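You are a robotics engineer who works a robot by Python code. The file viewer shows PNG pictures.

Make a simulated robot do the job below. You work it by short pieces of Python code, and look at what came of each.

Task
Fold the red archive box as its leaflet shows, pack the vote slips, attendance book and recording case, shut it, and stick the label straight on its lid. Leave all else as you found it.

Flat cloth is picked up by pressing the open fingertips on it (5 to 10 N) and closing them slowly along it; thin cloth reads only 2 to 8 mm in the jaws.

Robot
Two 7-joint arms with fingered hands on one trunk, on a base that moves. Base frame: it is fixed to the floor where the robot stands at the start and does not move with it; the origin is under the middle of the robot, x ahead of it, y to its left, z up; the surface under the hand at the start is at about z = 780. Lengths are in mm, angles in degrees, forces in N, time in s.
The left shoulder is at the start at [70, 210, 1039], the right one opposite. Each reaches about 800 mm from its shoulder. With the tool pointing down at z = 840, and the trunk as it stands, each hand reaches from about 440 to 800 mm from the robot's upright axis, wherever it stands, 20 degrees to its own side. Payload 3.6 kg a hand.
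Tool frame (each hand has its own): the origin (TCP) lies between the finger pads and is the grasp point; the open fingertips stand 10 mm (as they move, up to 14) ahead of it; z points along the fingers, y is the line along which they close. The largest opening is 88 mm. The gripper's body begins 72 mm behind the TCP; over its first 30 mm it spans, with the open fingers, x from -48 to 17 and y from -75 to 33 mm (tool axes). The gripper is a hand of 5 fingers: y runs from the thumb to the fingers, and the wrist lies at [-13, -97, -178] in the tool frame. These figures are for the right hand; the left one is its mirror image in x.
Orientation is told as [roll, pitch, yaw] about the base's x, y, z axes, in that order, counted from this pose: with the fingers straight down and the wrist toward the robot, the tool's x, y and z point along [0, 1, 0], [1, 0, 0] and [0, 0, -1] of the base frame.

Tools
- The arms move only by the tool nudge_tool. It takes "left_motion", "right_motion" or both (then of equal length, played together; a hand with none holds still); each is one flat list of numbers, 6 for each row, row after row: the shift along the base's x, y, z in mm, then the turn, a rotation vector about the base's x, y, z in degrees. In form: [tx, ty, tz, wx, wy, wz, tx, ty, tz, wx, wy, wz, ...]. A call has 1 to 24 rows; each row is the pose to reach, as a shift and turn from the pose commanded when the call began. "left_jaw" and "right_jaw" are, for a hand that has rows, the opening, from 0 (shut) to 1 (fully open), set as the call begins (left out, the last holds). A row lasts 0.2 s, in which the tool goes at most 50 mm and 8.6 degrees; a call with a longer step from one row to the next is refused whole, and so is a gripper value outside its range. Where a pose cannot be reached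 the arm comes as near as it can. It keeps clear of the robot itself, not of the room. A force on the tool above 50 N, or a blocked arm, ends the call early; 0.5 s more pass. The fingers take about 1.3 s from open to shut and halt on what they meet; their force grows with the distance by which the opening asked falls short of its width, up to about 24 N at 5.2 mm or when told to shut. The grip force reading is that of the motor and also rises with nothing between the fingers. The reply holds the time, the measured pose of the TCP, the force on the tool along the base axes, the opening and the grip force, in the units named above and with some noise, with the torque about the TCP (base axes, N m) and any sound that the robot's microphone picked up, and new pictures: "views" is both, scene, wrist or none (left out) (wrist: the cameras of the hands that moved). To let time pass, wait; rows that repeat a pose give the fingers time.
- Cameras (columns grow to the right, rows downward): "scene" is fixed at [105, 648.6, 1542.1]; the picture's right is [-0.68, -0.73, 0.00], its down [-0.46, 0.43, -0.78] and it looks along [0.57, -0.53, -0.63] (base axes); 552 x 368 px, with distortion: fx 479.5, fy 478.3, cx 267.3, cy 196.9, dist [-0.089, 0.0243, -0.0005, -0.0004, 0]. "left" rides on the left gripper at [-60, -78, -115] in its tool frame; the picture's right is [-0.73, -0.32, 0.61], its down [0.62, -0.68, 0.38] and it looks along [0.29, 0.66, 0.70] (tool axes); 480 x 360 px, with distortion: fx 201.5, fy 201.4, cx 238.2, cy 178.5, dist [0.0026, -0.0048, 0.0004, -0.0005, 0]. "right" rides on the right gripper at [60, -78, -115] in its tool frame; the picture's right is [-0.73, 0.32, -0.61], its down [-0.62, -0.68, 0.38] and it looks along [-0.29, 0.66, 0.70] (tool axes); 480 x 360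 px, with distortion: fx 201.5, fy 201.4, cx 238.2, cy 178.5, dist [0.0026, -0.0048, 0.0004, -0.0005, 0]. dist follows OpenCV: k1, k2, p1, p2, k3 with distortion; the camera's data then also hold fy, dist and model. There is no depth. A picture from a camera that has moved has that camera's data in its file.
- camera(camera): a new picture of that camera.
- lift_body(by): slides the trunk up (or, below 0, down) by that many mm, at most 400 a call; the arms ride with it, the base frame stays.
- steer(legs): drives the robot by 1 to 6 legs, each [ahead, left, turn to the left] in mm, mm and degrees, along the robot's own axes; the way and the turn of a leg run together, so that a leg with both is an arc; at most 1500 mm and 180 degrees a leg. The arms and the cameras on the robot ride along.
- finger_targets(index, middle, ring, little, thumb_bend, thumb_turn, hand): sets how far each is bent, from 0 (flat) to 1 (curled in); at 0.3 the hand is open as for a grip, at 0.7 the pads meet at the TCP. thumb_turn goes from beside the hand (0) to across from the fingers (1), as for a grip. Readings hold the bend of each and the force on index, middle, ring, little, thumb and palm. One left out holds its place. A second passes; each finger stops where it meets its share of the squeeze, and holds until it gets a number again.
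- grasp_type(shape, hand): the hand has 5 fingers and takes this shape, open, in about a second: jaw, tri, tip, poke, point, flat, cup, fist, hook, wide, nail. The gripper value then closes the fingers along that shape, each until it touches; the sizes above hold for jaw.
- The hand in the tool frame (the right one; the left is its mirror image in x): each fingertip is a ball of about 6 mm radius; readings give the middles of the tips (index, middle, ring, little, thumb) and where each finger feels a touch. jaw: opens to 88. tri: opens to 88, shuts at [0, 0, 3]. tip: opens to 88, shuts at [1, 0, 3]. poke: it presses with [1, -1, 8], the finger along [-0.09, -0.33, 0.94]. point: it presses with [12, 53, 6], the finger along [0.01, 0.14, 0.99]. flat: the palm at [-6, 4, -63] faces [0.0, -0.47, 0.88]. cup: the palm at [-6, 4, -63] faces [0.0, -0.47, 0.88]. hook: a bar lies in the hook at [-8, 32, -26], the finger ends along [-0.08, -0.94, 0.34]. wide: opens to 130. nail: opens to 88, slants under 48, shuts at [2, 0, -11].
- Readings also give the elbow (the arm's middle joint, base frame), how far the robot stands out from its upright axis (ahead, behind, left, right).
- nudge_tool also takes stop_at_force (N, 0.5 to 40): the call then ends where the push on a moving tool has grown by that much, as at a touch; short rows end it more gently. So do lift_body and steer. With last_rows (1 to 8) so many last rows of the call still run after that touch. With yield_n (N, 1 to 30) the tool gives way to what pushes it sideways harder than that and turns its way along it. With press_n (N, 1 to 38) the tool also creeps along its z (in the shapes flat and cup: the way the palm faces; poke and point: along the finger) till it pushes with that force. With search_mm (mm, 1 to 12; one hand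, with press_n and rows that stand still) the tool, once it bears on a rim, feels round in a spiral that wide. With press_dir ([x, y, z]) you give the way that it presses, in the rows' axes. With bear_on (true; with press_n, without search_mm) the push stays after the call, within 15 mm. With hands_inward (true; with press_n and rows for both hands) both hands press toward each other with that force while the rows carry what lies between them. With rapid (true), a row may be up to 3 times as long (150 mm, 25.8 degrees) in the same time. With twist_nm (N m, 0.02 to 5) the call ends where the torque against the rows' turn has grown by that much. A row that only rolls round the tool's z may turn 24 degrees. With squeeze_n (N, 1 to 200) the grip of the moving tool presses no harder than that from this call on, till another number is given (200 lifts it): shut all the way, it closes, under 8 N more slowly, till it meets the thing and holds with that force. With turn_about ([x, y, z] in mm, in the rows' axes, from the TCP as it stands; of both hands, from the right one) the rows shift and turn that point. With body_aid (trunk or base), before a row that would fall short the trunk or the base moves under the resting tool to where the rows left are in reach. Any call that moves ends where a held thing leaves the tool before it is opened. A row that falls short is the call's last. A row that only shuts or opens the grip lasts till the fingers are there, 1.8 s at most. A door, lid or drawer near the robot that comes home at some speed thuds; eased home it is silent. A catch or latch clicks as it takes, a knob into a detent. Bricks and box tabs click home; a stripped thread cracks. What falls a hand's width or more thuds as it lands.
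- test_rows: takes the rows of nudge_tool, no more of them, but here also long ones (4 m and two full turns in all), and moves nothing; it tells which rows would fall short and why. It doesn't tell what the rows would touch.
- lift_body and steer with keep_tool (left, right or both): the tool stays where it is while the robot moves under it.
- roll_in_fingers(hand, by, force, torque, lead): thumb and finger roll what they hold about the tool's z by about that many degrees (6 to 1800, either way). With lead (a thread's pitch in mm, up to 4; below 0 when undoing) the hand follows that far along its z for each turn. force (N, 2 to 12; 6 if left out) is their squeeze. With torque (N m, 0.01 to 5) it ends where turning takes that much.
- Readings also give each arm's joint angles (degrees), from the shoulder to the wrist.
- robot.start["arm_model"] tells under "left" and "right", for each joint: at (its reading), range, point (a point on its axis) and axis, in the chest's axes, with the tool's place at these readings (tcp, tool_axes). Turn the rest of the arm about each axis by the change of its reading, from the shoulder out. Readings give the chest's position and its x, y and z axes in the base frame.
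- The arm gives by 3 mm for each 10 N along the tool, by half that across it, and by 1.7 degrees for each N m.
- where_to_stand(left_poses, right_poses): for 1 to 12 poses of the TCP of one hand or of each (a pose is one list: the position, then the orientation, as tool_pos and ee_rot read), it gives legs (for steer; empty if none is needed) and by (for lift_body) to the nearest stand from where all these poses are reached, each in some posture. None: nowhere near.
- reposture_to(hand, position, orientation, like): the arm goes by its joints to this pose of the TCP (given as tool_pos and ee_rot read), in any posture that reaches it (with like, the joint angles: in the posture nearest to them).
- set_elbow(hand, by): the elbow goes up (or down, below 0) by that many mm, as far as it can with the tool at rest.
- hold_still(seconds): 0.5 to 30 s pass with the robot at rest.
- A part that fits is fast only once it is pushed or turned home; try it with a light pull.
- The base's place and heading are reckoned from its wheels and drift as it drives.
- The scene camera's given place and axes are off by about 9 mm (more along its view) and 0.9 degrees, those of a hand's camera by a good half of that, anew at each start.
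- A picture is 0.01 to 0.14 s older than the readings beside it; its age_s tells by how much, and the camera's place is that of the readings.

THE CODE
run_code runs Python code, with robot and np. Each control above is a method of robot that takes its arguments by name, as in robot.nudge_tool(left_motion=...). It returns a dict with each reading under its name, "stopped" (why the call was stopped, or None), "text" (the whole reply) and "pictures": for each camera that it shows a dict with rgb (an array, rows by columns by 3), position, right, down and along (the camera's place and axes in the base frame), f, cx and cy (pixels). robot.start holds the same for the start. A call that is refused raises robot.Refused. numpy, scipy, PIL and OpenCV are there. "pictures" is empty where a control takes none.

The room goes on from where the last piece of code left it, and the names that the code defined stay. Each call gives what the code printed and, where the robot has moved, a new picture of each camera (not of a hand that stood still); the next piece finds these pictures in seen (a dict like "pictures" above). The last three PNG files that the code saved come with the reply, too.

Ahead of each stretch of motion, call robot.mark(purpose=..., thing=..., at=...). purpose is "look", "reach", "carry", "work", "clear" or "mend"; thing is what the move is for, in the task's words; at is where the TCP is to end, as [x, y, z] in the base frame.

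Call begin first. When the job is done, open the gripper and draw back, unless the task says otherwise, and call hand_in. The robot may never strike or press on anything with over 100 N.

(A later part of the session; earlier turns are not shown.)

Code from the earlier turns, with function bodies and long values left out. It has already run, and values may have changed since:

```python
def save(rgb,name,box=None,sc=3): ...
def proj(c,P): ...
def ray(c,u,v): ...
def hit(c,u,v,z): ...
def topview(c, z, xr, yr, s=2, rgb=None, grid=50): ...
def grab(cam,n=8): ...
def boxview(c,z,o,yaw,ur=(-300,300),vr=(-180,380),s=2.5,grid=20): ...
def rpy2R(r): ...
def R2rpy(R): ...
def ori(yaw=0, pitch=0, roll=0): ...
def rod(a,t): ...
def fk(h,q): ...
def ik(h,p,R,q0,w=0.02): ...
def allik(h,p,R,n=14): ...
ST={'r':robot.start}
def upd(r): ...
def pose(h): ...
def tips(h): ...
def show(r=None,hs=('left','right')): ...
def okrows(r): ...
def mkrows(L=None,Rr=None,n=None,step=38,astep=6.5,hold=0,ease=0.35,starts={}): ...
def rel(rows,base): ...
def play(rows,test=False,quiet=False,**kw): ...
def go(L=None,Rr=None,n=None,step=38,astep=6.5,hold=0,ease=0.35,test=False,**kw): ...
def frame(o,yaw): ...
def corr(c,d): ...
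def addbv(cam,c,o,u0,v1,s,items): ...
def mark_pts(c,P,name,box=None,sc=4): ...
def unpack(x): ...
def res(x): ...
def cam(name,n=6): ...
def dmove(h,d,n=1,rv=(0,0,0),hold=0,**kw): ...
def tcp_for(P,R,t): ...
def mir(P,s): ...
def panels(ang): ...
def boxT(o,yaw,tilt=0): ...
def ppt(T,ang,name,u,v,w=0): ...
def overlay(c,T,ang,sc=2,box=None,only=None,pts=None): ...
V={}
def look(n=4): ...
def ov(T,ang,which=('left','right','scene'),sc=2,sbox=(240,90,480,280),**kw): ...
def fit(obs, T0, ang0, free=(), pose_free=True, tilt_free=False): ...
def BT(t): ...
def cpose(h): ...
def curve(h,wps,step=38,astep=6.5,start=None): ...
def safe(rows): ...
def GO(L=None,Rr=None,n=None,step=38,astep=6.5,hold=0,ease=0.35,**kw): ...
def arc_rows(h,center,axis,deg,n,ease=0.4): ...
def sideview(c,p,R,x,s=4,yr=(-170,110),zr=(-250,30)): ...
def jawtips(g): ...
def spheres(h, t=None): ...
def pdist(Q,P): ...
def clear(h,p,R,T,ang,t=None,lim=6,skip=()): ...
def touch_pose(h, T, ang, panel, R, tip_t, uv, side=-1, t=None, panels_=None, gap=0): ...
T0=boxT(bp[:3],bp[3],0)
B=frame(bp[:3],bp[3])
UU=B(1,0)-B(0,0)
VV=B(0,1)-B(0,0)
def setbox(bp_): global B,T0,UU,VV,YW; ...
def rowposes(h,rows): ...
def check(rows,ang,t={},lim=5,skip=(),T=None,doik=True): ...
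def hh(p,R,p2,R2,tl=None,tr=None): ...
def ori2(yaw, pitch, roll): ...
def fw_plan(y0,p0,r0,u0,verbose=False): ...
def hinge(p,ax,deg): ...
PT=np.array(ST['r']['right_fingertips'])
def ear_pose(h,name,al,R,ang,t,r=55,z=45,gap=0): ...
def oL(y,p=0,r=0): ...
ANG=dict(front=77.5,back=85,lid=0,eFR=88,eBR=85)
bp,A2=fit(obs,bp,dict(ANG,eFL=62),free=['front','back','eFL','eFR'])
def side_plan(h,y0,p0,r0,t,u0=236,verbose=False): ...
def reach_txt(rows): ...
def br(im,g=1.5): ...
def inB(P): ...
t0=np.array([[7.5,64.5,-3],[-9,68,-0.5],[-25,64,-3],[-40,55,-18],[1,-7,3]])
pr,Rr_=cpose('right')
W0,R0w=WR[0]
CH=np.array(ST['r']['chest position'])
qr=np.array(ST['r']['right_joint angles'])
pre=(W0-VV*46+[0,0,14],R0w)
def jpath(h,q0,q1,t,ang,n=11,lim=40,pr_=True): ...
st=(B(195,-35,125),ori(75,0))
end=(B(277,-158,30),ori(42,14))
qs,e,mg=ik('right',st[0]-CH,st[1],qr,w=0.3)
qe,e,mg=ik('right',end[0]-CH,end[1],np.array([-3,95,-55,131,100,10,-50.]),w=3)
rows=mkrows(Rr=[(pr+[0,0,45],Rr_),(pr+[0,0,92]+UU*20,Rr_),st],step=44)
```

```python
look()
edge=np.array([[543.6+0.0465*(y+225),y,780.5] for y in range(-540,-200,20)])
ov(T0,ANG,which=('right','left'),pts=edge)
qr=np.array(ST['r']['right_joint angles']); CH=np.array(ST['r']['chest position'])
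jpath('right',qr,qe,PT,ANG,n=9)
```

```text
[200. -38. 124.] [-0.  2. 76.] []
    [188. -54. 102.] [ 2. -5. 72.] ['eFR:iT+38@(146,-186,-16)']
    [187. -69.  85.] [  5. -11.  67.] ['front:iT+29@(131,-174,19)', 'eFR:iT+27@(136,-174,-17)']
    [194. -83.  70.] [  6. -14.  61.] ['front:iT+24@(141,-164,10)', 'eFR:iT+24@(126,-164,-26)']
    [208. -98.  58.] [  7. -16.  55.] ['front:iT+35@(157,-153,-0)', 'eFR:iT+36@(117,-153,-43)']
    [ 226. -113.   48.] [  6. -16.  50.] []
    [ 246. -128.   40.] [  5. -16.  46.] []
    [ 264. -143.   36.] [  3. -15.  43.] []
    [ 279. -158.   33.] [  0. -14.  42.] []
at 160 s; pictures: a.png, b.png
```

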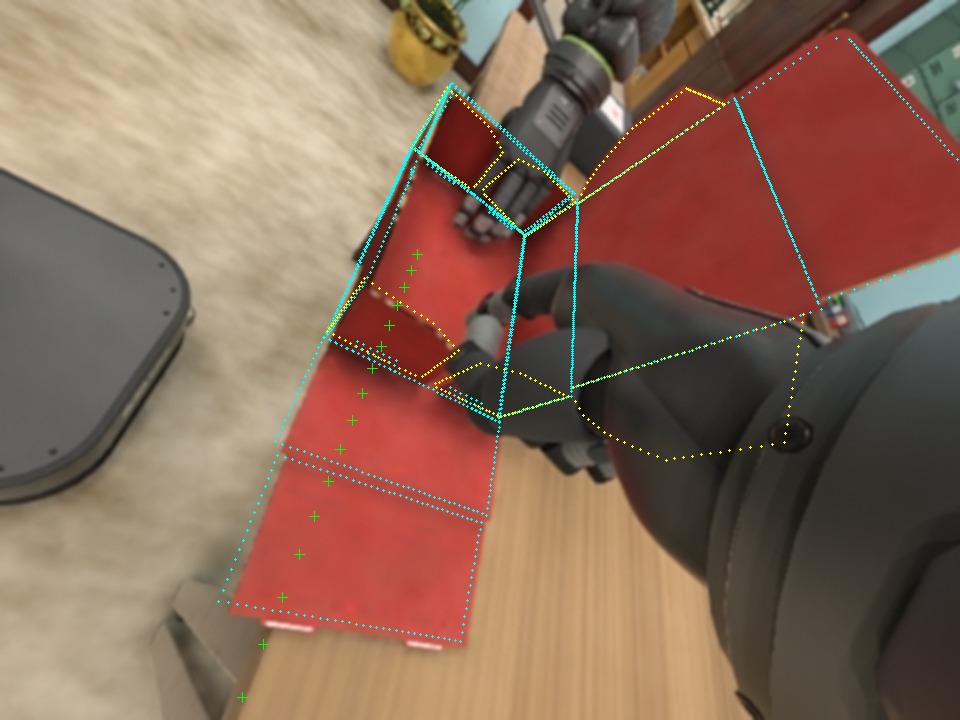

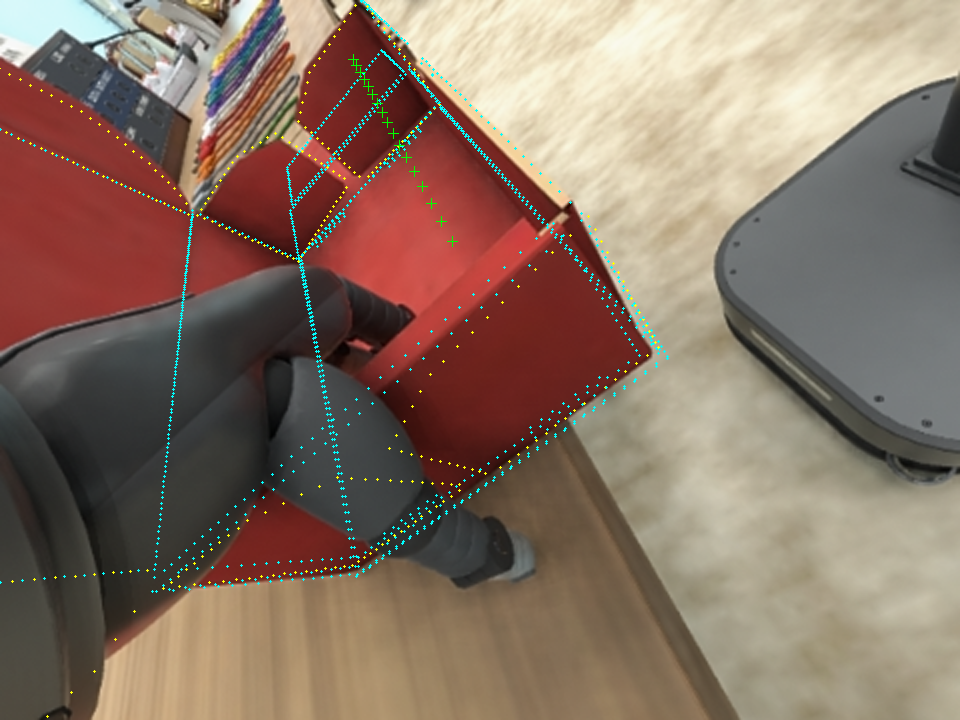

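```python
c=V['right']
print(hit(c,88,300,0).round(),hit(c,97,291,0).round(),hit(c,77,325,0).round())
for px in [(115.5,305.3),(232.3,322.5),(143.5,223.5),(243.5,258.5)]: print(inB(hit(c,*px,782.3)).round(1))
print([hit(c,*px,780.5).round(1) for px in [(135,315),(119,358)]])
save(br(c['rgb'],1.2),'a.png',(60,140,280,360),4)
```

```text
[ 552. -528.    0.] [ 567. -495.    0.] [ 554. -604.    0.]
[[272.6 -62.7   0. ]]
[[271.5  74.4   0. ]]
[[193.6 -69.1   0. ]]
[[194.4  78.    0. ]]
[array([ 531.9, -494.3,  780.5]), array([ 531. , -526.6,  780.5])]
at 160 s; pictures: a.png
```

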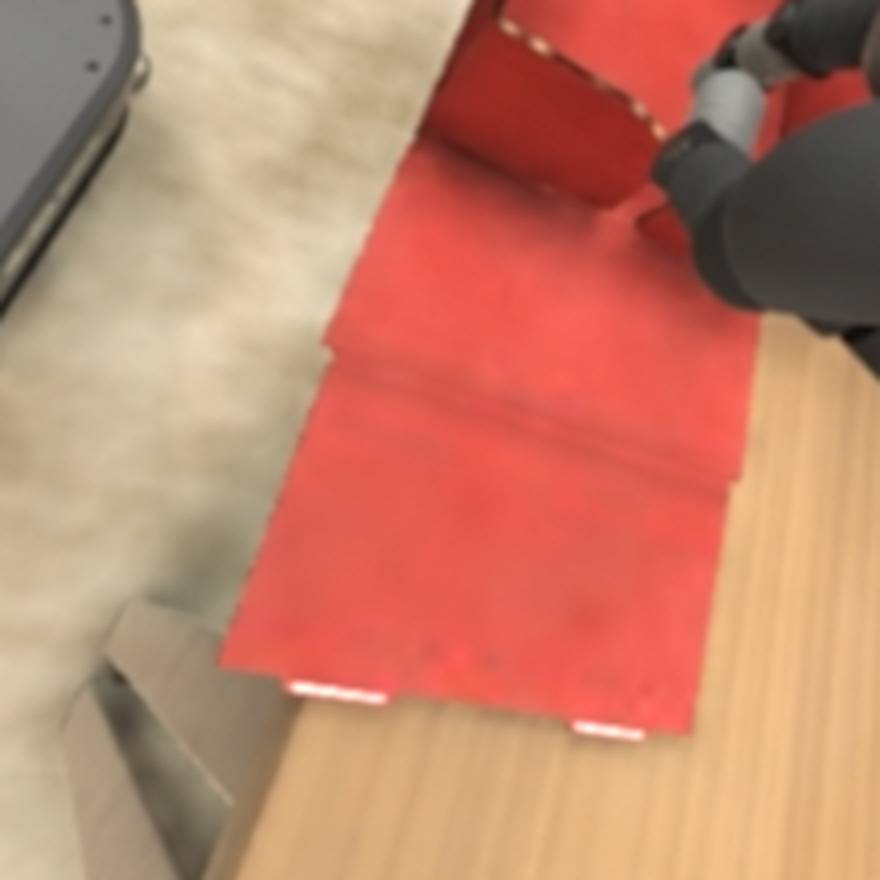

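```python
f4=lambda x,y:(60+x/4-0.375,140+y/4-0.375)
obs=[('right','iR',269.5,-70,*f4(219,665)),('right','iR',269.5,70,*f4(692,734)),('right','oR',192.7,-76.5,*f4(324,343)),('right','oR',192.7,76.5,*f4(741,483)),('right','oR',118.5,-76.5,*f4(416,143)),
     ('left','base',-120.5,-78,651/2,354/2),('right','base',-110,76,525/2,234/2)]
bp2,_=fit(obs,bp,ANG)
```

```text
pose [ 5.830e+02 -2.211e+02  7.823e+02 -6.000e-01 -0.000e+00] {} res [-0.7  0.7  0.7  0.9  0.1  0.5  0.7  0.   0.4 -2.9  3.3  0.6  0.5  4. ]
at 160 s; pictures: none, as the robot has not moved
```

```python
bp2,_=fit(obs[:5],bp,ANG); bp=bp2; setbox(bp); Ti=np.linalg.inv(T0)
def under(yaw,pitch,roll,u0,th,gap=4.5,t=t0):
    R=ori(yaw,pitch,roll); a=dict(ANG,oR=th)
    for v0 in np.arange(-40,-80,-1):
        p=touch_pose('right',T0,a,'iR',R,t[1],(u0,v0),t=t,panels_=['iR','oR'])
        c=[x for x in clear('right',p,R,T0,a,t=t,lim=gap) if x.startswith('table')]
        if not c: break
    return p,R,v0,clear('right',p,R,T0,a,t=t,lim=8),inB(p+t@R.T)
for yaw,pitch,roll,u0 in [(40,15,0,236),(30,15,0,230),(20,15,0,228),(25,22,0,228),(25,15,8,228),(25,15,-8,228)]:
    p,R,v0,c,tp=under(yaw,pitch,roll,u0,0)
    sol=allik('right',p-CH,R,n=6)
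    print(yaw,pitch,roll,u0,p.round(),v0,c,tp[:4].round().tolist(),[round(s[2]) for s in sol], sol[0][0].round() if sol else None)
```

```text
pose [ 5.826e+02 -2.206e+02  7.823e+02 -6.000e-01 -0.000e+00] {} res [-0.6  0.3  0.7  0.4  0.1  0.1  0.7 -0.4  0.2 -3.2]
40 15 0 236 [ 457. -491.  731.] -67 ['iR:m+0@(245,-78,-5)', 'table:lT+5'] [[226.0, -81.0, -31.0], [236.0, -67.0, -33.0], [251.0, -60.0, -32.0], [271.0, -60.0, -19.0]] [29, 11, 29, 29] [-22.  75. -32. 115. -35.  -2.  82.]
30 15 0 230 [ 458. -475.  726.] -61 ['iR:m+0@(240,-79,-4)', 'table:lT+5'] [[218.0, -73.0, -37.0], [230.0, -61.0, -38.0], [246.0, -57.0, -37.0], [265.0, -60.0, -25.0]] [25, 25, 25] [ -33.   12.   17.  119. -122.   51.  127.]
20 15 0 228 [ 462. -462.  721.] -54 ['iR:m+0@(235,-73,-9)', 'table:lT+5'] [[214.0, -64.0, -42.0], [228.0, -54.0, -43.0], [245.0, -53.0, -42.0], [263.0, -59.0, -29.0]] [23] [ -7.  70. -53. 121. -36. -32.  91.]
25 22 0 228 [ 460. -466.  723.] -60 ['iR:m+0@(235,-75,-8)', 'table:rT+5'] [[215.0, -71.0, -32.0], [228.0, -60.0, -33.0], [244.0, -57.0, -32.0], [264.0, -63.0, -22.0]] [26, 26, 26, 2] [-37.  13.  13. 118.  64. -37. -56.]
25 15 8 228 [ 464. -468.  719.] -53 ['iR:m+0@(246,-76,-8)', 'table:l+5'] [[216.0, -64.0, -43.0], [228.0, -53.0, -47.0], [244.0, -50.0, -48.0], [265.0, -53.0, -38.0]] [28, 28, 11] [-14.  71. -41. 116. -34. -12.  92.]
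25 15 -8 228 [ 462. -468.  721.] -55 ['iR:m+0@(232,-76,-8)', 'table:r+5'] [[214.0, -65.0, -42.0], [228.0, -55.0, -42.0], [244.0, -53.0, -38.0], [261.0, -59.0, -24.0]] [22, 22, 22] [ 21.  73. -86. 122. 139.  42. -85.]
at 160 s; pictures: none, as the robot has not moved
```

```python
def under(yaw,pitch,roll,u0,th,gap=5,t=t0):
    R=ori(yaw,pitch,roll); a=dict(ANG,oR=th); S,N=spheres('right',t)
    for v0 in np.arange(-30,-90,-1):
        p=touch_pose('right',T0,a,'iR',R,t[1],(u0,v0),t=t,panels_=['iR','oR'])
        Wp=p+S[:,:3]@R.T
        if (Wp[:,0]+S[:,3]-(543.6+0.0465*(Wp[:,1]+225))).max()<-gap: break
    return p,R,v0,clear('right',p,R,T0,a,t=t,lim=8),inB(p+t@R.T)
for yaw,pitch,roll,u0 in [(30,15,0,230),(25,18,0,228),(30,22,0,228)]:
  for th,du,dy in ((0,0,0),(10,1,1),(20,4,3)):
    p,R,v0,c,tp=under(yaw+dy,pitch,roll,u0+du,th)
    print(yaw,pitch,roll,u0,th,p.round(),v0,c,tp[:4].round().tolist())
WR=side_plan('right',33,18,0,t0,u0=230,verbose=True)
```

```text
30 15 0 230 0 [ 455. -475.  729.] -64 ['iR:m+0@(237,-76,-7)', 'table:rT+7'] [[218.0, -76.0, -33.0], [230.0, -64.0, -35.0], [246.0, -60.0, -33.0], [265.0, -63.0, -21.0]]
30 15 0 230 10 [ 455. -481.  751.] -64 ['iR:m+0@(243,-76,-7)', 'table:rT+6'] [[223.0, -76.0, -12.0], [235.0, -64.0, -13.0], [251.0, -59.0, -12.0], [270.0, -62.0, 0.0]]
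30 15 0 230 20 [ 455. -485.  776.] -65 ['iR:m+0@(251,-77,-6)'] [[225.0, -77.0, 13.0], [237.0, -65.0, 12.0], [253.0, -60.0, 13.0], [272.0, -62.0, 25.0]]
25 18 0 228 0 [ 456. -467.  727.] -62 ['iR:m+0@(235,-76,-8)', 'table:rT+7'] [[215.0, -73.0, -33.0], [228.0, -62.0, -34.0], [244.0, -59.0, -33.0], [264.0, -65.0, -22.0]]
25 18 0 228 10 [ 456. -473.  748.] -62 ['iR:m+0@(240,-76,-7)', 'table:rT+5'] [[220.0, -73.0, -12.0], [233.0, -62.0, -13.0], [249.0, -59.0, -12.0], [268.0, -64.0, -0.0]]
25 18 0 228 20 [ 456. -477.  772.] -63 ['iR:m+0@(248,-76,-7)'] [[222.0, -74.0, 13.0], [235.0, -63.0, 11.0], [251.0, -59.0, 12.0], [271.0, -64.0, 24.0]]
30 22 0 228 0 [ 458. -472.  725.] -63 ['iR:m+0@(237,-78,-6)', 'table:rT+6'] [[216.0, -75.0, -30.0], [228.0, -63.0, -31.0], [244.0, -59.0, -30.0], [264.0, -63.0, -20.0]]
30 22 0 228 10 [ 458. -477.  749.] -64 ['iR:m+0@(242,-79,-3)', 'table:rT+6'] [[220.0, -76.0, -7.0], [232.0, -64.0, -8.0], [248.0, -60.0, -7.0], [268.0, -64.0, 4.0]]
30 22 0 228 20 [ 459. -480.  772.] -64 ['iR:m+0@(250,-78,-4)'] [[222.0, -77.0, 17.0], [233.0, -64.0, 16.0], [249.0, -59.0, 17.0], [269.0, -62.0, 27.0]]
0 0 [ 465. -478.  720.] ['iR:m+0@(242,-75,-8)', 'table:lT-1']
20 0 [ 476. -493.  764.] ['iR:m+0@(264,-73,-9)', 'table:mT-0']
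42 0 [ 498. -485.  822.] ['iR:m+0@(272,-52,-9)']
66 4 [ 536. -450.  865.] ['iR:iT+0@(241,-35,-8)']
88 12 [ 568. -402.  889.] ['iR:mT+0@(250,-0,-8)']
90 50 [ 570. -362.  878.] ['iR:mT+0@(254,2,-8)']
at 160 s; pictures: none, as the robot has not moved
```

```python
t1=np.array([[8,68,-5],[-9,72,-2.5],[-25.5,67,-5.5],[-40,52,-17],[1,-7,3]])
for yaw,pitch,roll,u0 in [(32,30,0,228),(38,32,0,230),(38,38,0,230),(42,34,-8,232)]:
  q=qe.copy()
  for th,du,dy in ((0,0,0),(20,4,3)):
    p,R,v0,c,tp=under(yaw+dy,pitch,roll,u0+du,th,t=t1)
    if th==0:
        q,e,mg=ik('right',p-VV*36+[0,0,10]-CH,R,q); print('   pre',q.round(),round(e,1),round(mg))
    q,e,mg=ik('right',p-CH,R,q)
    print(yaw,pitch,roll,u0,th,p.round(),v0,c,tp[:4].round().tolist(),q.round(),round(e,1),round(mg))
```

```text
pre [ -5.  77. -67. 115.  83.  36. -37.] 0.0 29
32 30 0 228 0 [ 461. -473.  721.] -63 ['iR:m+0@(236,-75,-8)', 'table:rT+5'] [[216.0, -76.0, -23.0], [228.0, -63.0, -23.0], [245.0, -59.0, -23.0], [267.0, -67.0, -20.0]] [ -3.  73. -63. 110.  82.  30. -34.] 0.0 34
32 30 0 228 20 [ 461. -479.  765.] -64 ['iR:m+0@(245,-76,-7)'] [[220.0, -78.0, 21.0], [231.0, -64.0, 21.0], [248.0, -59.0, 21.0], [271.0, -66.0, 24.0]] [ -1.  81. -64. 117.  82.  29. -31.] 0.0 27
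   pre [ -4.  78. -67. 110.  67.  36. -23.] 0.0 34
38 32 0 230 0 [ 463. -480.  721.] -65 ['iR:m+0@(239,-77,-6)', 'table:rT+5'] [[220.0, -79.0, -21.0], [230.0, -65.0, -21.0], [247.0, -59.0, -21.0], [270.0, -65.0, -19.0]] [ -1.  74. -64. 105.  63.  30. -16.] 0.0 39
38 32 0 230 20 [ 463. -485.  767.] -66 ['iR:m+0@(248,-77,-5)'] [[223.0, -81.0, 25.0], [232.0, -66.0, 25.0], [248.0, -59.0, 24.0], [272.0, -64.0, 26.0]] [  1.  82. -64. 113.  62.  29. -13.] 0.0 31
   pre [ -6.  74. -65. 105.  59.  42. -17.] 0.0 39
38 38 0 230 0 [ 466. -477.  718.] -65 ['iR:m+0@(240,-78,-5)', 'table:rT+5'] [[220.0, -79.0, -18.0], [230.0, -65.0, -18.0], [247.0, -59.0, -19.0], [270.0, -65.0, -19.0]] [ -3.  70. -62. 100.  55.  37. -11.] 0.0 44
38 38 0 230 20 [ 467. -481.  763.] -66 ['iR:m+0@(242,-72,-8)'] [[222.0, -81.0, 26.0], [231.0, -66.0, 27.0], [247.0, -59.0, 26.0], [271.0, -64.0, 26.0]] [ -1.  78. -63. 108.  56.  36.  -9.] 0.0 36
   pre [ -5.  76. -67. 109.  69.  39. -31.] 0.0 35
42 34 -8 232 0 [ 467. -484.  719.] -65 ['iR:r+0@(257,-73,-8)', 'table:rT+6'] [[222.0, -79.0, -22.0], [232.0, -65.0, -20.0], [249.0, -59.0, -18.0], [271.0, -66.0, -16.0]] [ -2.  72. -64. 104.  65.  34. -26.] 0.0 40
42 34 -8 232 20 [ 468. -488.  766.] -66 ['iR:m+0@(243,-72,-8)'] [[224.0, -81.0, 25.0], [233.0, -66.0, 27.0], [250.0, -60.0, 28.0], [273.0, -64.0, 31.0]] [ -0.  81. -64. 113.  66.  33. -24.] 0.0 31
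at 160 s; pictures: none, as the robot has not moved
```

```python
end=(B(262,-168,5),ori(37,29))
qe,e,mg=ik('right',end[0]-CH,end[1],np.array([-5,88,-62,120,72,32,-28.]),w=1); print(qe.round(),e,mg)
jpath('right',qr,qe,PT,ANG,n=11)
print(clear('right',*end,T0,ANG,t=t1,lim=30))
```

```text
[ -8.  89. -65. 125.  80.  35. -33.] 0.13384599202049638 19.261615905481293
    [196. -43. 124.] [-0.  2. 76.] []
    [185. -48. 100.] [ 1. -4. 72.] ['eFR:iT+33@(152,-181,-13)']
    [180. -55.  78.] [ 2. -9. 67.] ['front:iT+31@(124,-165,32)', 'eFR:iT+16@(149,-165,-9)']
    [181. -63.  59.] [  2. -13.  62.] ['front:iT+24@(126,-150,28)', 'eFR:iT+5@(144,-150,-11)']
    [186. -73.  42.] [  3. -17.  57.] ['front:iT+22@(134,-137,22)', 'eFR:iT+11@(138,-137,-19)']
    [195. -85.  28.] [  3. -20.  53.] ['front:iT+27@(146,-126,13)', 'eFR:iT+23@(130,-126,-31)']
    [207. -99.  17.] [  3. -22.  48.] ['front:iT+39@(161,-117,2)', 'eFR:iT+38@(120,-117,-46)', 'oR:iT+34@(161,-74,40)']
    [ 221. -114.    9.] [  3. -24.  44.] ['oR:iT+29@(177,-87,34)', 'iR:iT+37@(177,-87,34)']
    [ 236. -131.    4.] [  2. -26.  41.] ['oR:iT+34@(194,-102,30)', 'iR:iT+37@(194,-102,30)']
    [ 250. -149.    3.] [  1. -27.  39.] []
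    [ 262. -168.    5.] [  0. -29.  37.] []
[]
at 160 s; pictures: none, as the robot has not moved
```

```python
def jmin(h,q0,q1,t,ang,n=15):
    best=(99,'')
    for s in np.linspace(0,1,n):
        p,R,_=fk(h,q0+(q1-q0)*s)
        for c in clear(h,p+CH,R,T0,ang,t=t,lim=60):
            import re
            d=float(re.search(r'([+-]\d+)(@|$)',c).group(1))
            if d<best[0]: best=(d,c)
    return best
for e_ in [(B(277,-165,45),ori(40,24)),(B(285,-160,40),ori(42,24)),(B(290,-150,50),ori(44,24)),(B(280,-150,60),ori(44,26))]:
  for like in ([-5,95,-62,128,80,30,-35.],[10,98,-75,128,80,35,-35.]):
    qe,e,mg=ik('right',e_[0]-CH,e_[1],np.array(like),w=1); print(inB(e_[0]).round(),qe.round(),round(e,1),round(mg),jmin('right',qr,qe,PT,ANG))
```

```text
[[ 277. -165.   45.]] [ -5. 100. -63. 131.  82.  30. -28.] 0.1 13 (21.0, 'eFR:iT+21@(141,-161,-23)')
[[ 277. -165.   45.]] [  8. 100. -75. 131.  80.  27. -27.] 0.1 13 (23.0, 'eFR:iT+23@(141,-161,-25)')
[[ 285. -160.   40.]] [ -6. 100. -61. 128.  74.  29. -21.] 0.2 16 (25.0, 'eFR:iT+25@(151,-167,-23)')
[[ 285. -160.   40.]] [  7.  99. -73. 128.  72.  26. -19.] 0.3 16 (26.0, 'eFR:iT+26@(149,-158,-31)')
[[ 290. -150.   50.]] [ -8. 102. -57. 128.  68.  28. -13.] 0.3 16 (30.0, 'eFR:iT+30@(157,-168,-27)')
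[[ 290. -150.   50.]] [  5. 101. -68. 128.  65.  25. -10.] 0.5 16 (31.0, 'eFR:iT+31@(158,-168,-29)')
[[ 280. -150.   60.]] [ -7. 102. -58. 129.  70.  29. -15.] 0.3 15 (30.0, 'eFR:iT+30@(155,-170,-25)')
[[ 280. -150.   60.]] [  6. 101. -69. 129.  67.  26. -12.] 0.4 15 (31.0, 'eFR:iT+31@(156,-170,-27)')
at 160 s; pictures: none, as the robot has not moved
```

```python
e_=(B(288,-155,45),ori(43,24)); qe,e,mg=ik('right',e_[0]-CH,e_[1],np.array([0,100,-66,128,70,27,-17.]),w=1)
r=upd(robot.reposture_to(hand='right',position=e_[0].round(1).tolist(),orientation=np.round(R2rpy(e_[1]),1).tolist(),like=qe.round(1).tolist())); show(r)
if not r['stopped']:
    r=upd(robot.grasp_type(shape='jaw',hand='right'))
    r=upd(robot.finger_targets(index=.14,middle=.15,ring=.15,little=.22,thumb_bend=.66,thumb_turn=.97,hand='right')); show(r,('right',))
    print(r['right_fingertips'])
```

```text
t 163.2 stopped: None
  left [573.7, -116.5, 794.4] [0.2, 4.4, -90.0] F [1.0, 2.7, 16.9] w 80.4 ff [1.6, 12.2, 0.0, 0.1, 3.9, 0.1] q [42.0, 41.0, -61.0, 99.0, -102.0, 66.0, 134.0]
  right [425.3, -507.7, 827.0] [-0.1, -24.1, 43.0] F [0.0, 0.0, -0.1] w 0.0 ff [0.0, 0.0, 0.0, 0.1, 0.0, 0.0] q [3.0, 100.0, -67.0, 128.0, 68.0, 26.0, -15.0]
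t 165.1 stopped: None
  right [425.3, -507.6, 827.1] [0.0, -24.1, 43.0] F [-0.4, 0.5, -0.3] w 64.1 ff [0.0, 0.1, 0.0, 0.0, 0.0, 0.0] q [3.0, 100.0, -67.0, 128.0, 68.0, 26.0, -15.0]
[[6.8, 66.8, -7.2], [-8.6, 71.3, -3.2], [-25.0, 68.0, -7.8], [-38.1, 51.3, -18.9], [2.7, -11.0, 2.1]]
at 165 s; pictures: scene, right, left
```

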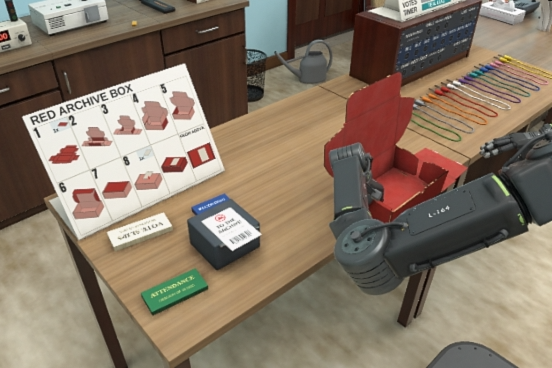

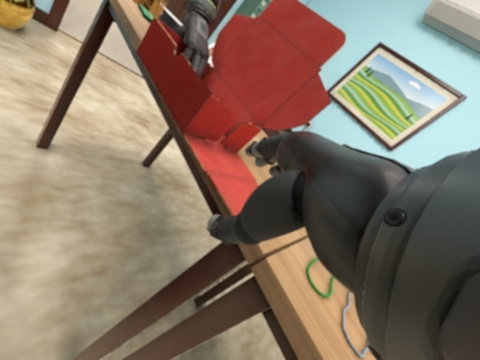

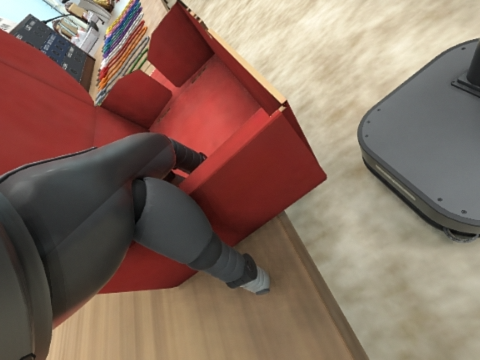

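```python
tR=np.array(ST['r']['right_fingertips']); tR[4]=[1,-7,3]
w0=under(36,32,0,230,0,t=tR); w1=under(39,32,0,234,20,t=tR); print(w0[0].round(),w0[2:4],w1[0].round(),w1[2:4])
WR=[w0[:2],w1[:2]]; AA=[dict(ANG),dict(ANG,oR=20)]
for th,be,o,uv in [(42,0,(54,28,0),(240,-40)),(66,4,(74,23,0),(246,-18)),(88,12,(86,20,0),(250,0))]:
    R=ori(*o); a=dict(ANG,oR=th,iR=be)
    p=touch_pose('right',T0,a,'iR',R,tR[1],uv,t=tR,panels_=['iR','oR']); WR.append((p,R)); AA.append(a); print(th,p.round(),clear('right',p,R,T0,a,t=tR,lim=10))
W0,R0w=WR[0]
app=[(W0-VV*36+UU*8+[0,0,40],ori(38,30)),(W0-VV*22+[0,0,-2],R0w),(W0-[0,0,7],R0w)]
rows=mkrows(Rr=app,step=32); check(rows,ANG,t={'right':tR},lim=8)
print(reach_txt(mkrows(Rr=app+WR,step=30)))
```

```text
[ 463. -478.  719.] (np.int64(-65), ['iR:r+0@(255,-72,-8)', 'table:rT+6']) [ 463. -483.  765.] (np.int64(-66), ['iR:m+0@(248,-77,-5)'])
42 [ 497. -483.  816.] ['iR:i+0@(255,-64,-9)']
66 [ 537. -454.  866.] ['iR:mT+0@(246,-18,-8)']
88 [ 568. -404.  886.] ['iR:mT-0@(250,-0,-8)']
right 4 ['iR:r+5@(260,-79,-11)', 'table:rT+6']
5 rows; every row is in reach
right fingertips at the last pose, as now bent (base frame): [[501.0, -440.0, 754.0], [515.0, -450.0, 752.0], [520.0, -466.0, 755.0], [512.0, -488.0, 756.0], [453.0, -480.0, 704.0]]
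every row is in reach
at 165 s; pictures: scene
```

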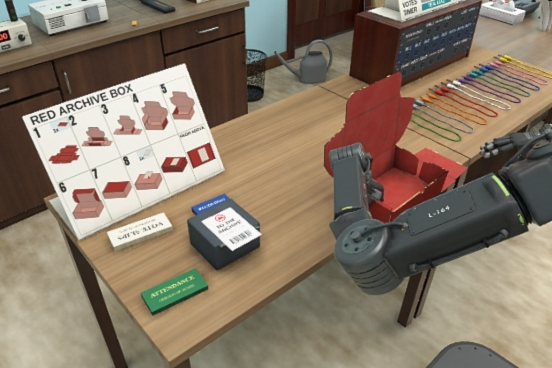

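```python
robot.mark(purpose='reach',thing='right side wall of the red archive box',at=W0.round().tolist())
rows=mkrows(Rr=app,n=7); check(rows,ANG,t={'right':tR},lim=8)
r=play(rows)
if not r['stopped'] and np.linalg.norm(r['right_ft_force'])<3:
    robot.mark(purpose='work',thing='right side wall of the red archive box (fold up)',at=WR[2][0].round().tolist())
    r=GO(Rr=[WR[0],(WR[1][0]+[0,0,4],WR[1][1]),WR[2]],step=20)
    look(); ov(T0,dict(ANG,oR=42),which=('right','left','scene'))
```

```text
right 6 ['iR:r+5@(260,-79,-11)', 'table:rT+6']
7 rows; every row is in reach
right fingertips at the last pose, as now bent (base frame): [[501.0, -440.0, 754.0], [515.0, -450.0, 752.0], [520.0, -466.0, 755.0], [512.0, -488.0, 756.0], [453.0, -480.0, 704.0]]
t 167.0 stopped: None
  right [461.6, -478.5, 711.7] [0.1, -31.9, 35.8] F [0.6, -0.6, 0.2] w 63.3 ff [0.0, 0.1, 0.0, 0.0, 0.0, 0.0] q [3.0, 72.0, -70.0, 104.0, 68.0, 33.0, -21.0]
  > right joints allow a turn about the tool's z of: [110.0, -230.0]
t 168.8 stopped: None
  right [495.8, -481.4, 817.0] [-0.1, -27.9, 54.1] F [-1.2, -0.3, -0.7] w 64.8 ff [1.2, 0.1, 0.1, 0.0, 0.0, 0.0] q [22.0, 85.0, -70.0, 114.0, 15.0, 20.0, 37.0]
  > right joints allow a turn about the tool's z of: [0.0, -240.0]
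at 169 s; pictures: scene, right, a.png, b.png, c.png
```

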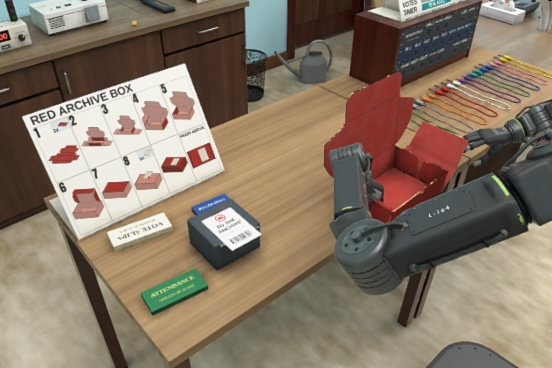

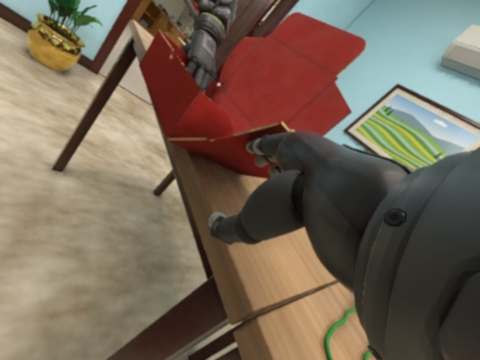

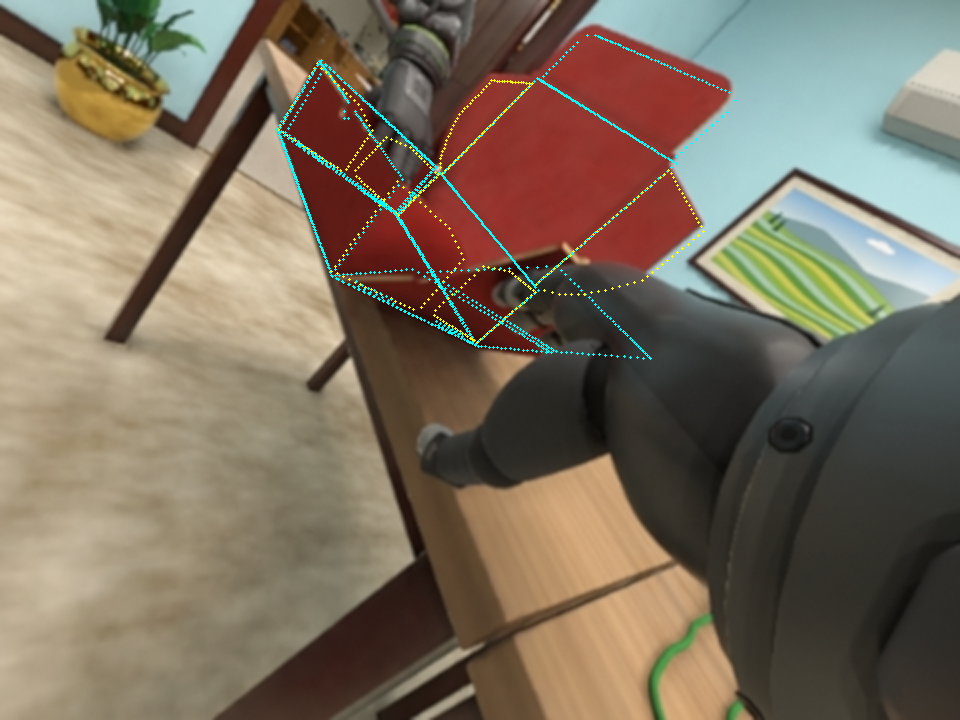

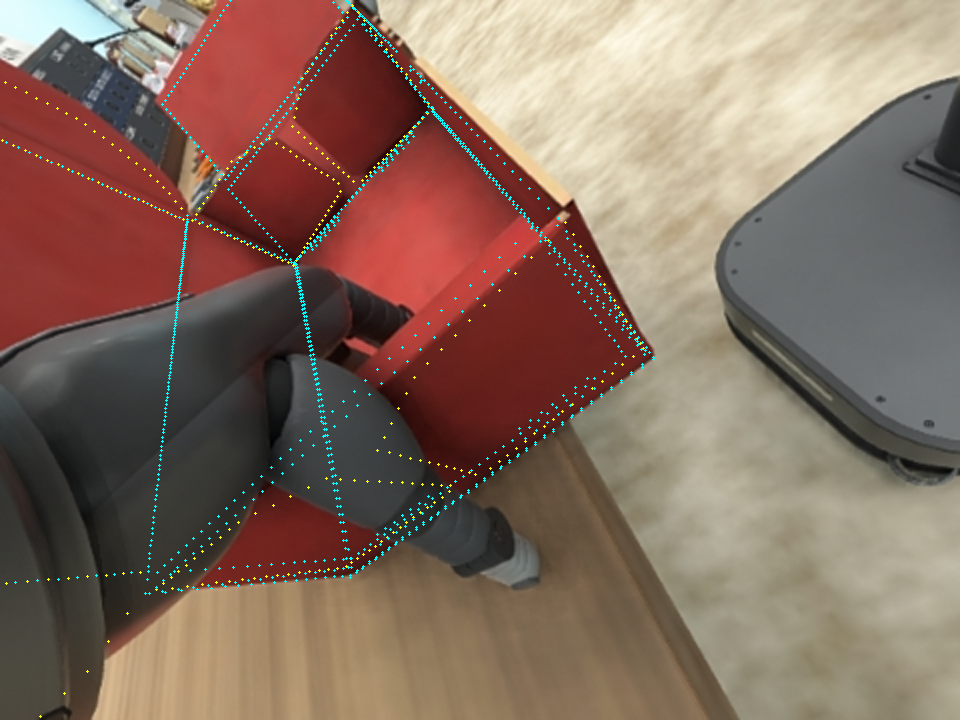

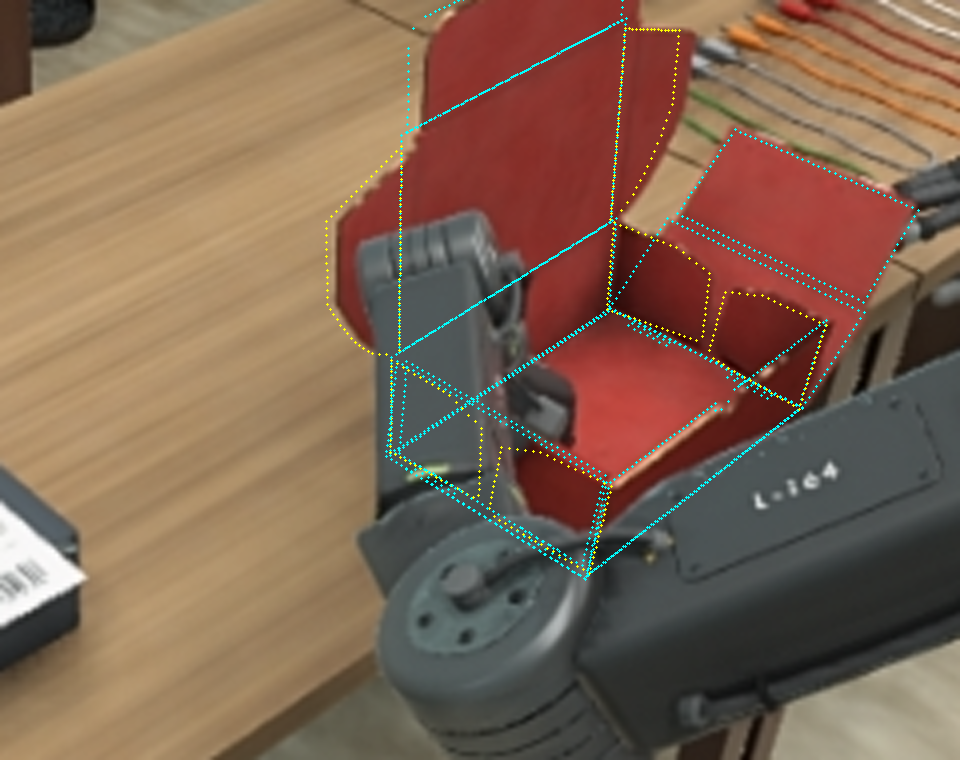

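```python
t2=np.array([[5.6,53,1.2],[-9,53.5,2.7],[-23.4,54,-0.3],[-37,50,-17],[1,-7,3]])
def need_i(p,R,t,oR=90):
    for be in range(0,181,1):
        c=[x for x in clear('right',p,R,T0,dict(ANG,oR=oR,iR=be),t=t,lim=-0.3) if x.startswith('iR')]
        if not c:
            # must be the last free angle
            if all(not [x for x in clear('right',p,R,T0,dict(ANG,oR=oR,iR=b),t=t,lim=-0.3) if x.startswith('iR')] for b in range(be,min(be+40,170),8)): return be
RO=[]
for u,z,pt in [(160,96,20),(148,82,20),(143,60,20),(133,48,17),(128,37,11),(127.5,27,3),(127,19,-6)]:
    R=ori(88.5,pt); p=tcp_for(B(u,-11,z),R,t2[4]); RO.append((p,R)); be=need_i(p,R,t2)
    print(u,z,pt,p.round(),be,clear('right',p,R,T0,dict(ANG,oR=90,iR=be),t=t2,lim=6),round(hh(*pose('left'),p,R,None,t2)))
print(reach_txt(mkrows(Rr=WR[3:]+RO,step=30)))
```

```text
160 96 20 [ 571. -375.  884.] 30 ['iR:mT+0@(238,-0,-8)'] 154
148 82 20 [ 571. -363.  870.] 57 ['iR:mT+0@(232,-0,-8)'] 137
143 60 20 [ 571. -358.  848.] 97 ['iR:mT-0@(226,-0,-8)'] 125
133 48 17 [ 571. -348.  835.] 116 ['iR:mT+0@(238,-0,-8)'] 111
128 37 11 [ 571. -342.  824.] 130 ['eFR:tT+3@(182,-112,-12)', 'oR:tT+2@(156,-11,-10)', 'iR:mT+1@(250,-0,-9)'] 102
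127.5 27 3 [ 572. -341.  813.] 141 ['eFR:tT+3@(181,-102,-11)', 'oR:tT+1@(146,-11,-10)', 'iR:mT-0@(262,-0,-8)'] 97
127 19 -6 [ 572. -340.  804.] 147 ['eFR:tT+2@(181,-94,-11)', 'oR:tT+1@(138,-11,-9)', 'iR:iT+0@(274,-15,-6)'] 92
every row is in reach
at 169 s; pictures: scene
```

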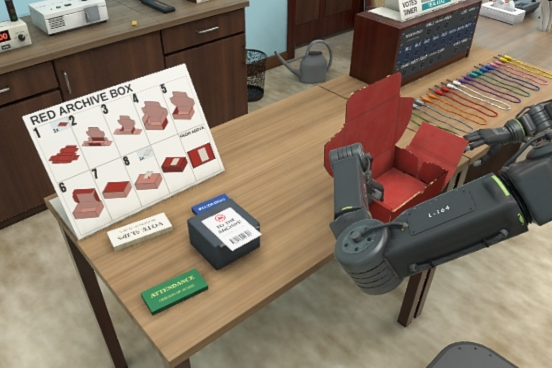

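```python
robot.mark(purpose='work',thing='right side wall of the red archive box (fold up and roll over)',at=RO[5][0].round().tolist())
r=GO(Rr=WR[3:],step=24)
look(); ov(T0,dict(ANG,oR=88,iR=12),which=('right','left','scene'))
```

```text
t 170.9 stopped: None
  right [569.2, -404.1, 884.8] [0.0, -20.1, 86.2] F [-0.1, -0.9, -0.6] w 73.6 ff [0.1, 0.7, 0.1, 0.1, 0.0, 0.0] q [57.0, 66.0, -76.0, 102.0, -49.0, 49.0, 101.0]
  > right joints allow a turn about the tool's z of: [30.0, -310.0]
at 171 s; pictures: scene, right, a.png, b.png, c.png
```

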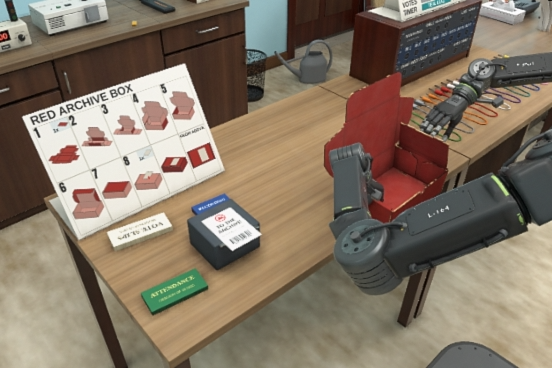

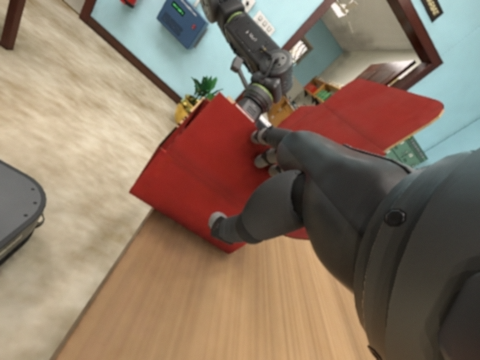

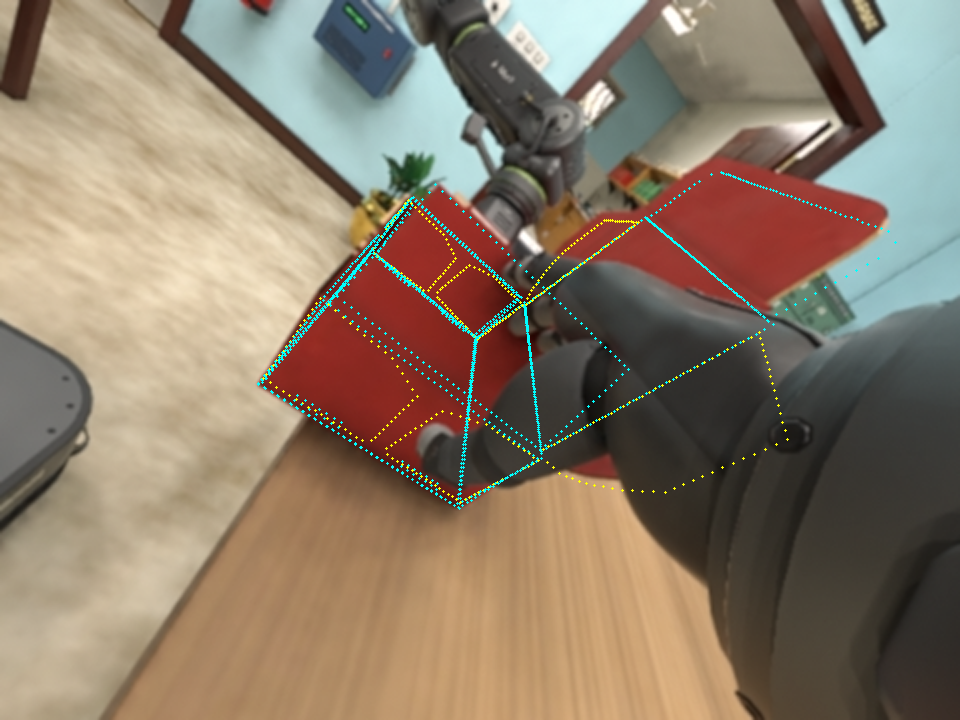

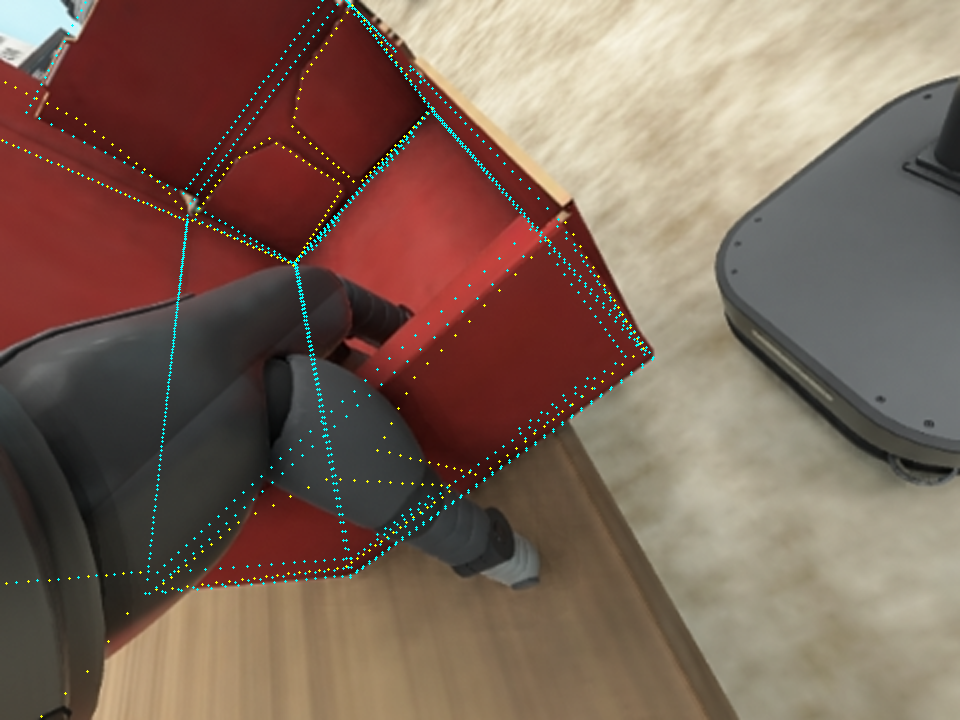

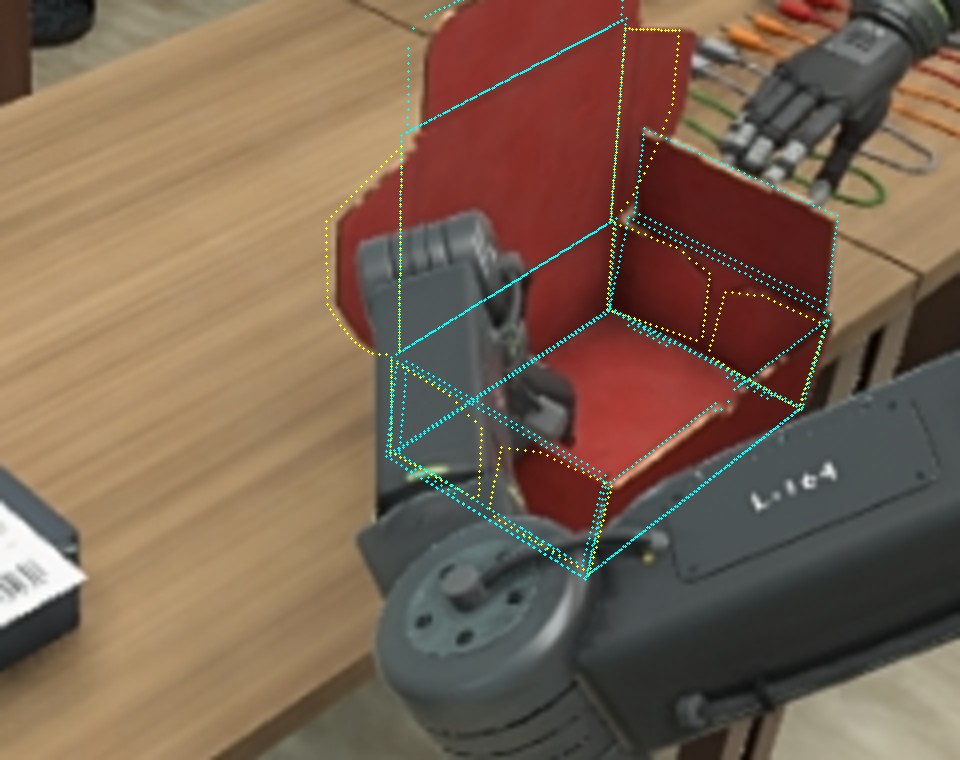

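```python
r=upd(robot.finger_targets(index=.27,middle=.28,ring=.27,little=.25,hand='right'))
print(r['right_fingertips'])
r=GO(Rr=RO[:6],step=18)
print(inB(tips('right')).round(1))
look(); ov(T0,dict(ANG,oR=90,iR=141),which=('right','left','scene'))
```

```text
[[5.4, 51.7, 1.0], [-9.5, 55.0, 4.0], [-24.1, 53.5, -1.0], [-37.4, 50.5, -18.3], [4.7, -12.1, 2.4]]
t 174.4 stopped: None
  right [573.0, -341.6, 813.8] [0.0, -3.2, 88.2] F [-0.6, 1.2, 2.3] w 48.4 ff [0.1, 2.2, 0.0, 0.0, 0.1, 0.0] q [67.0, 51.0, -94.0, 101.0, -76.0, 42.0, 126.0]
  > right joints allow a turn about the tool's z of: [20.0, -330.0]
[[ 69.3 -12.7  33.4]
 [ 70.3   1.9  28.9]
 [ 68.2  16.8  35.5]
 [ 72.5  30.1  52.6]
 [132.9 -13.4  28.4]]
at 174 s; pictures: scene, right, a.png, b.png, c.png
```

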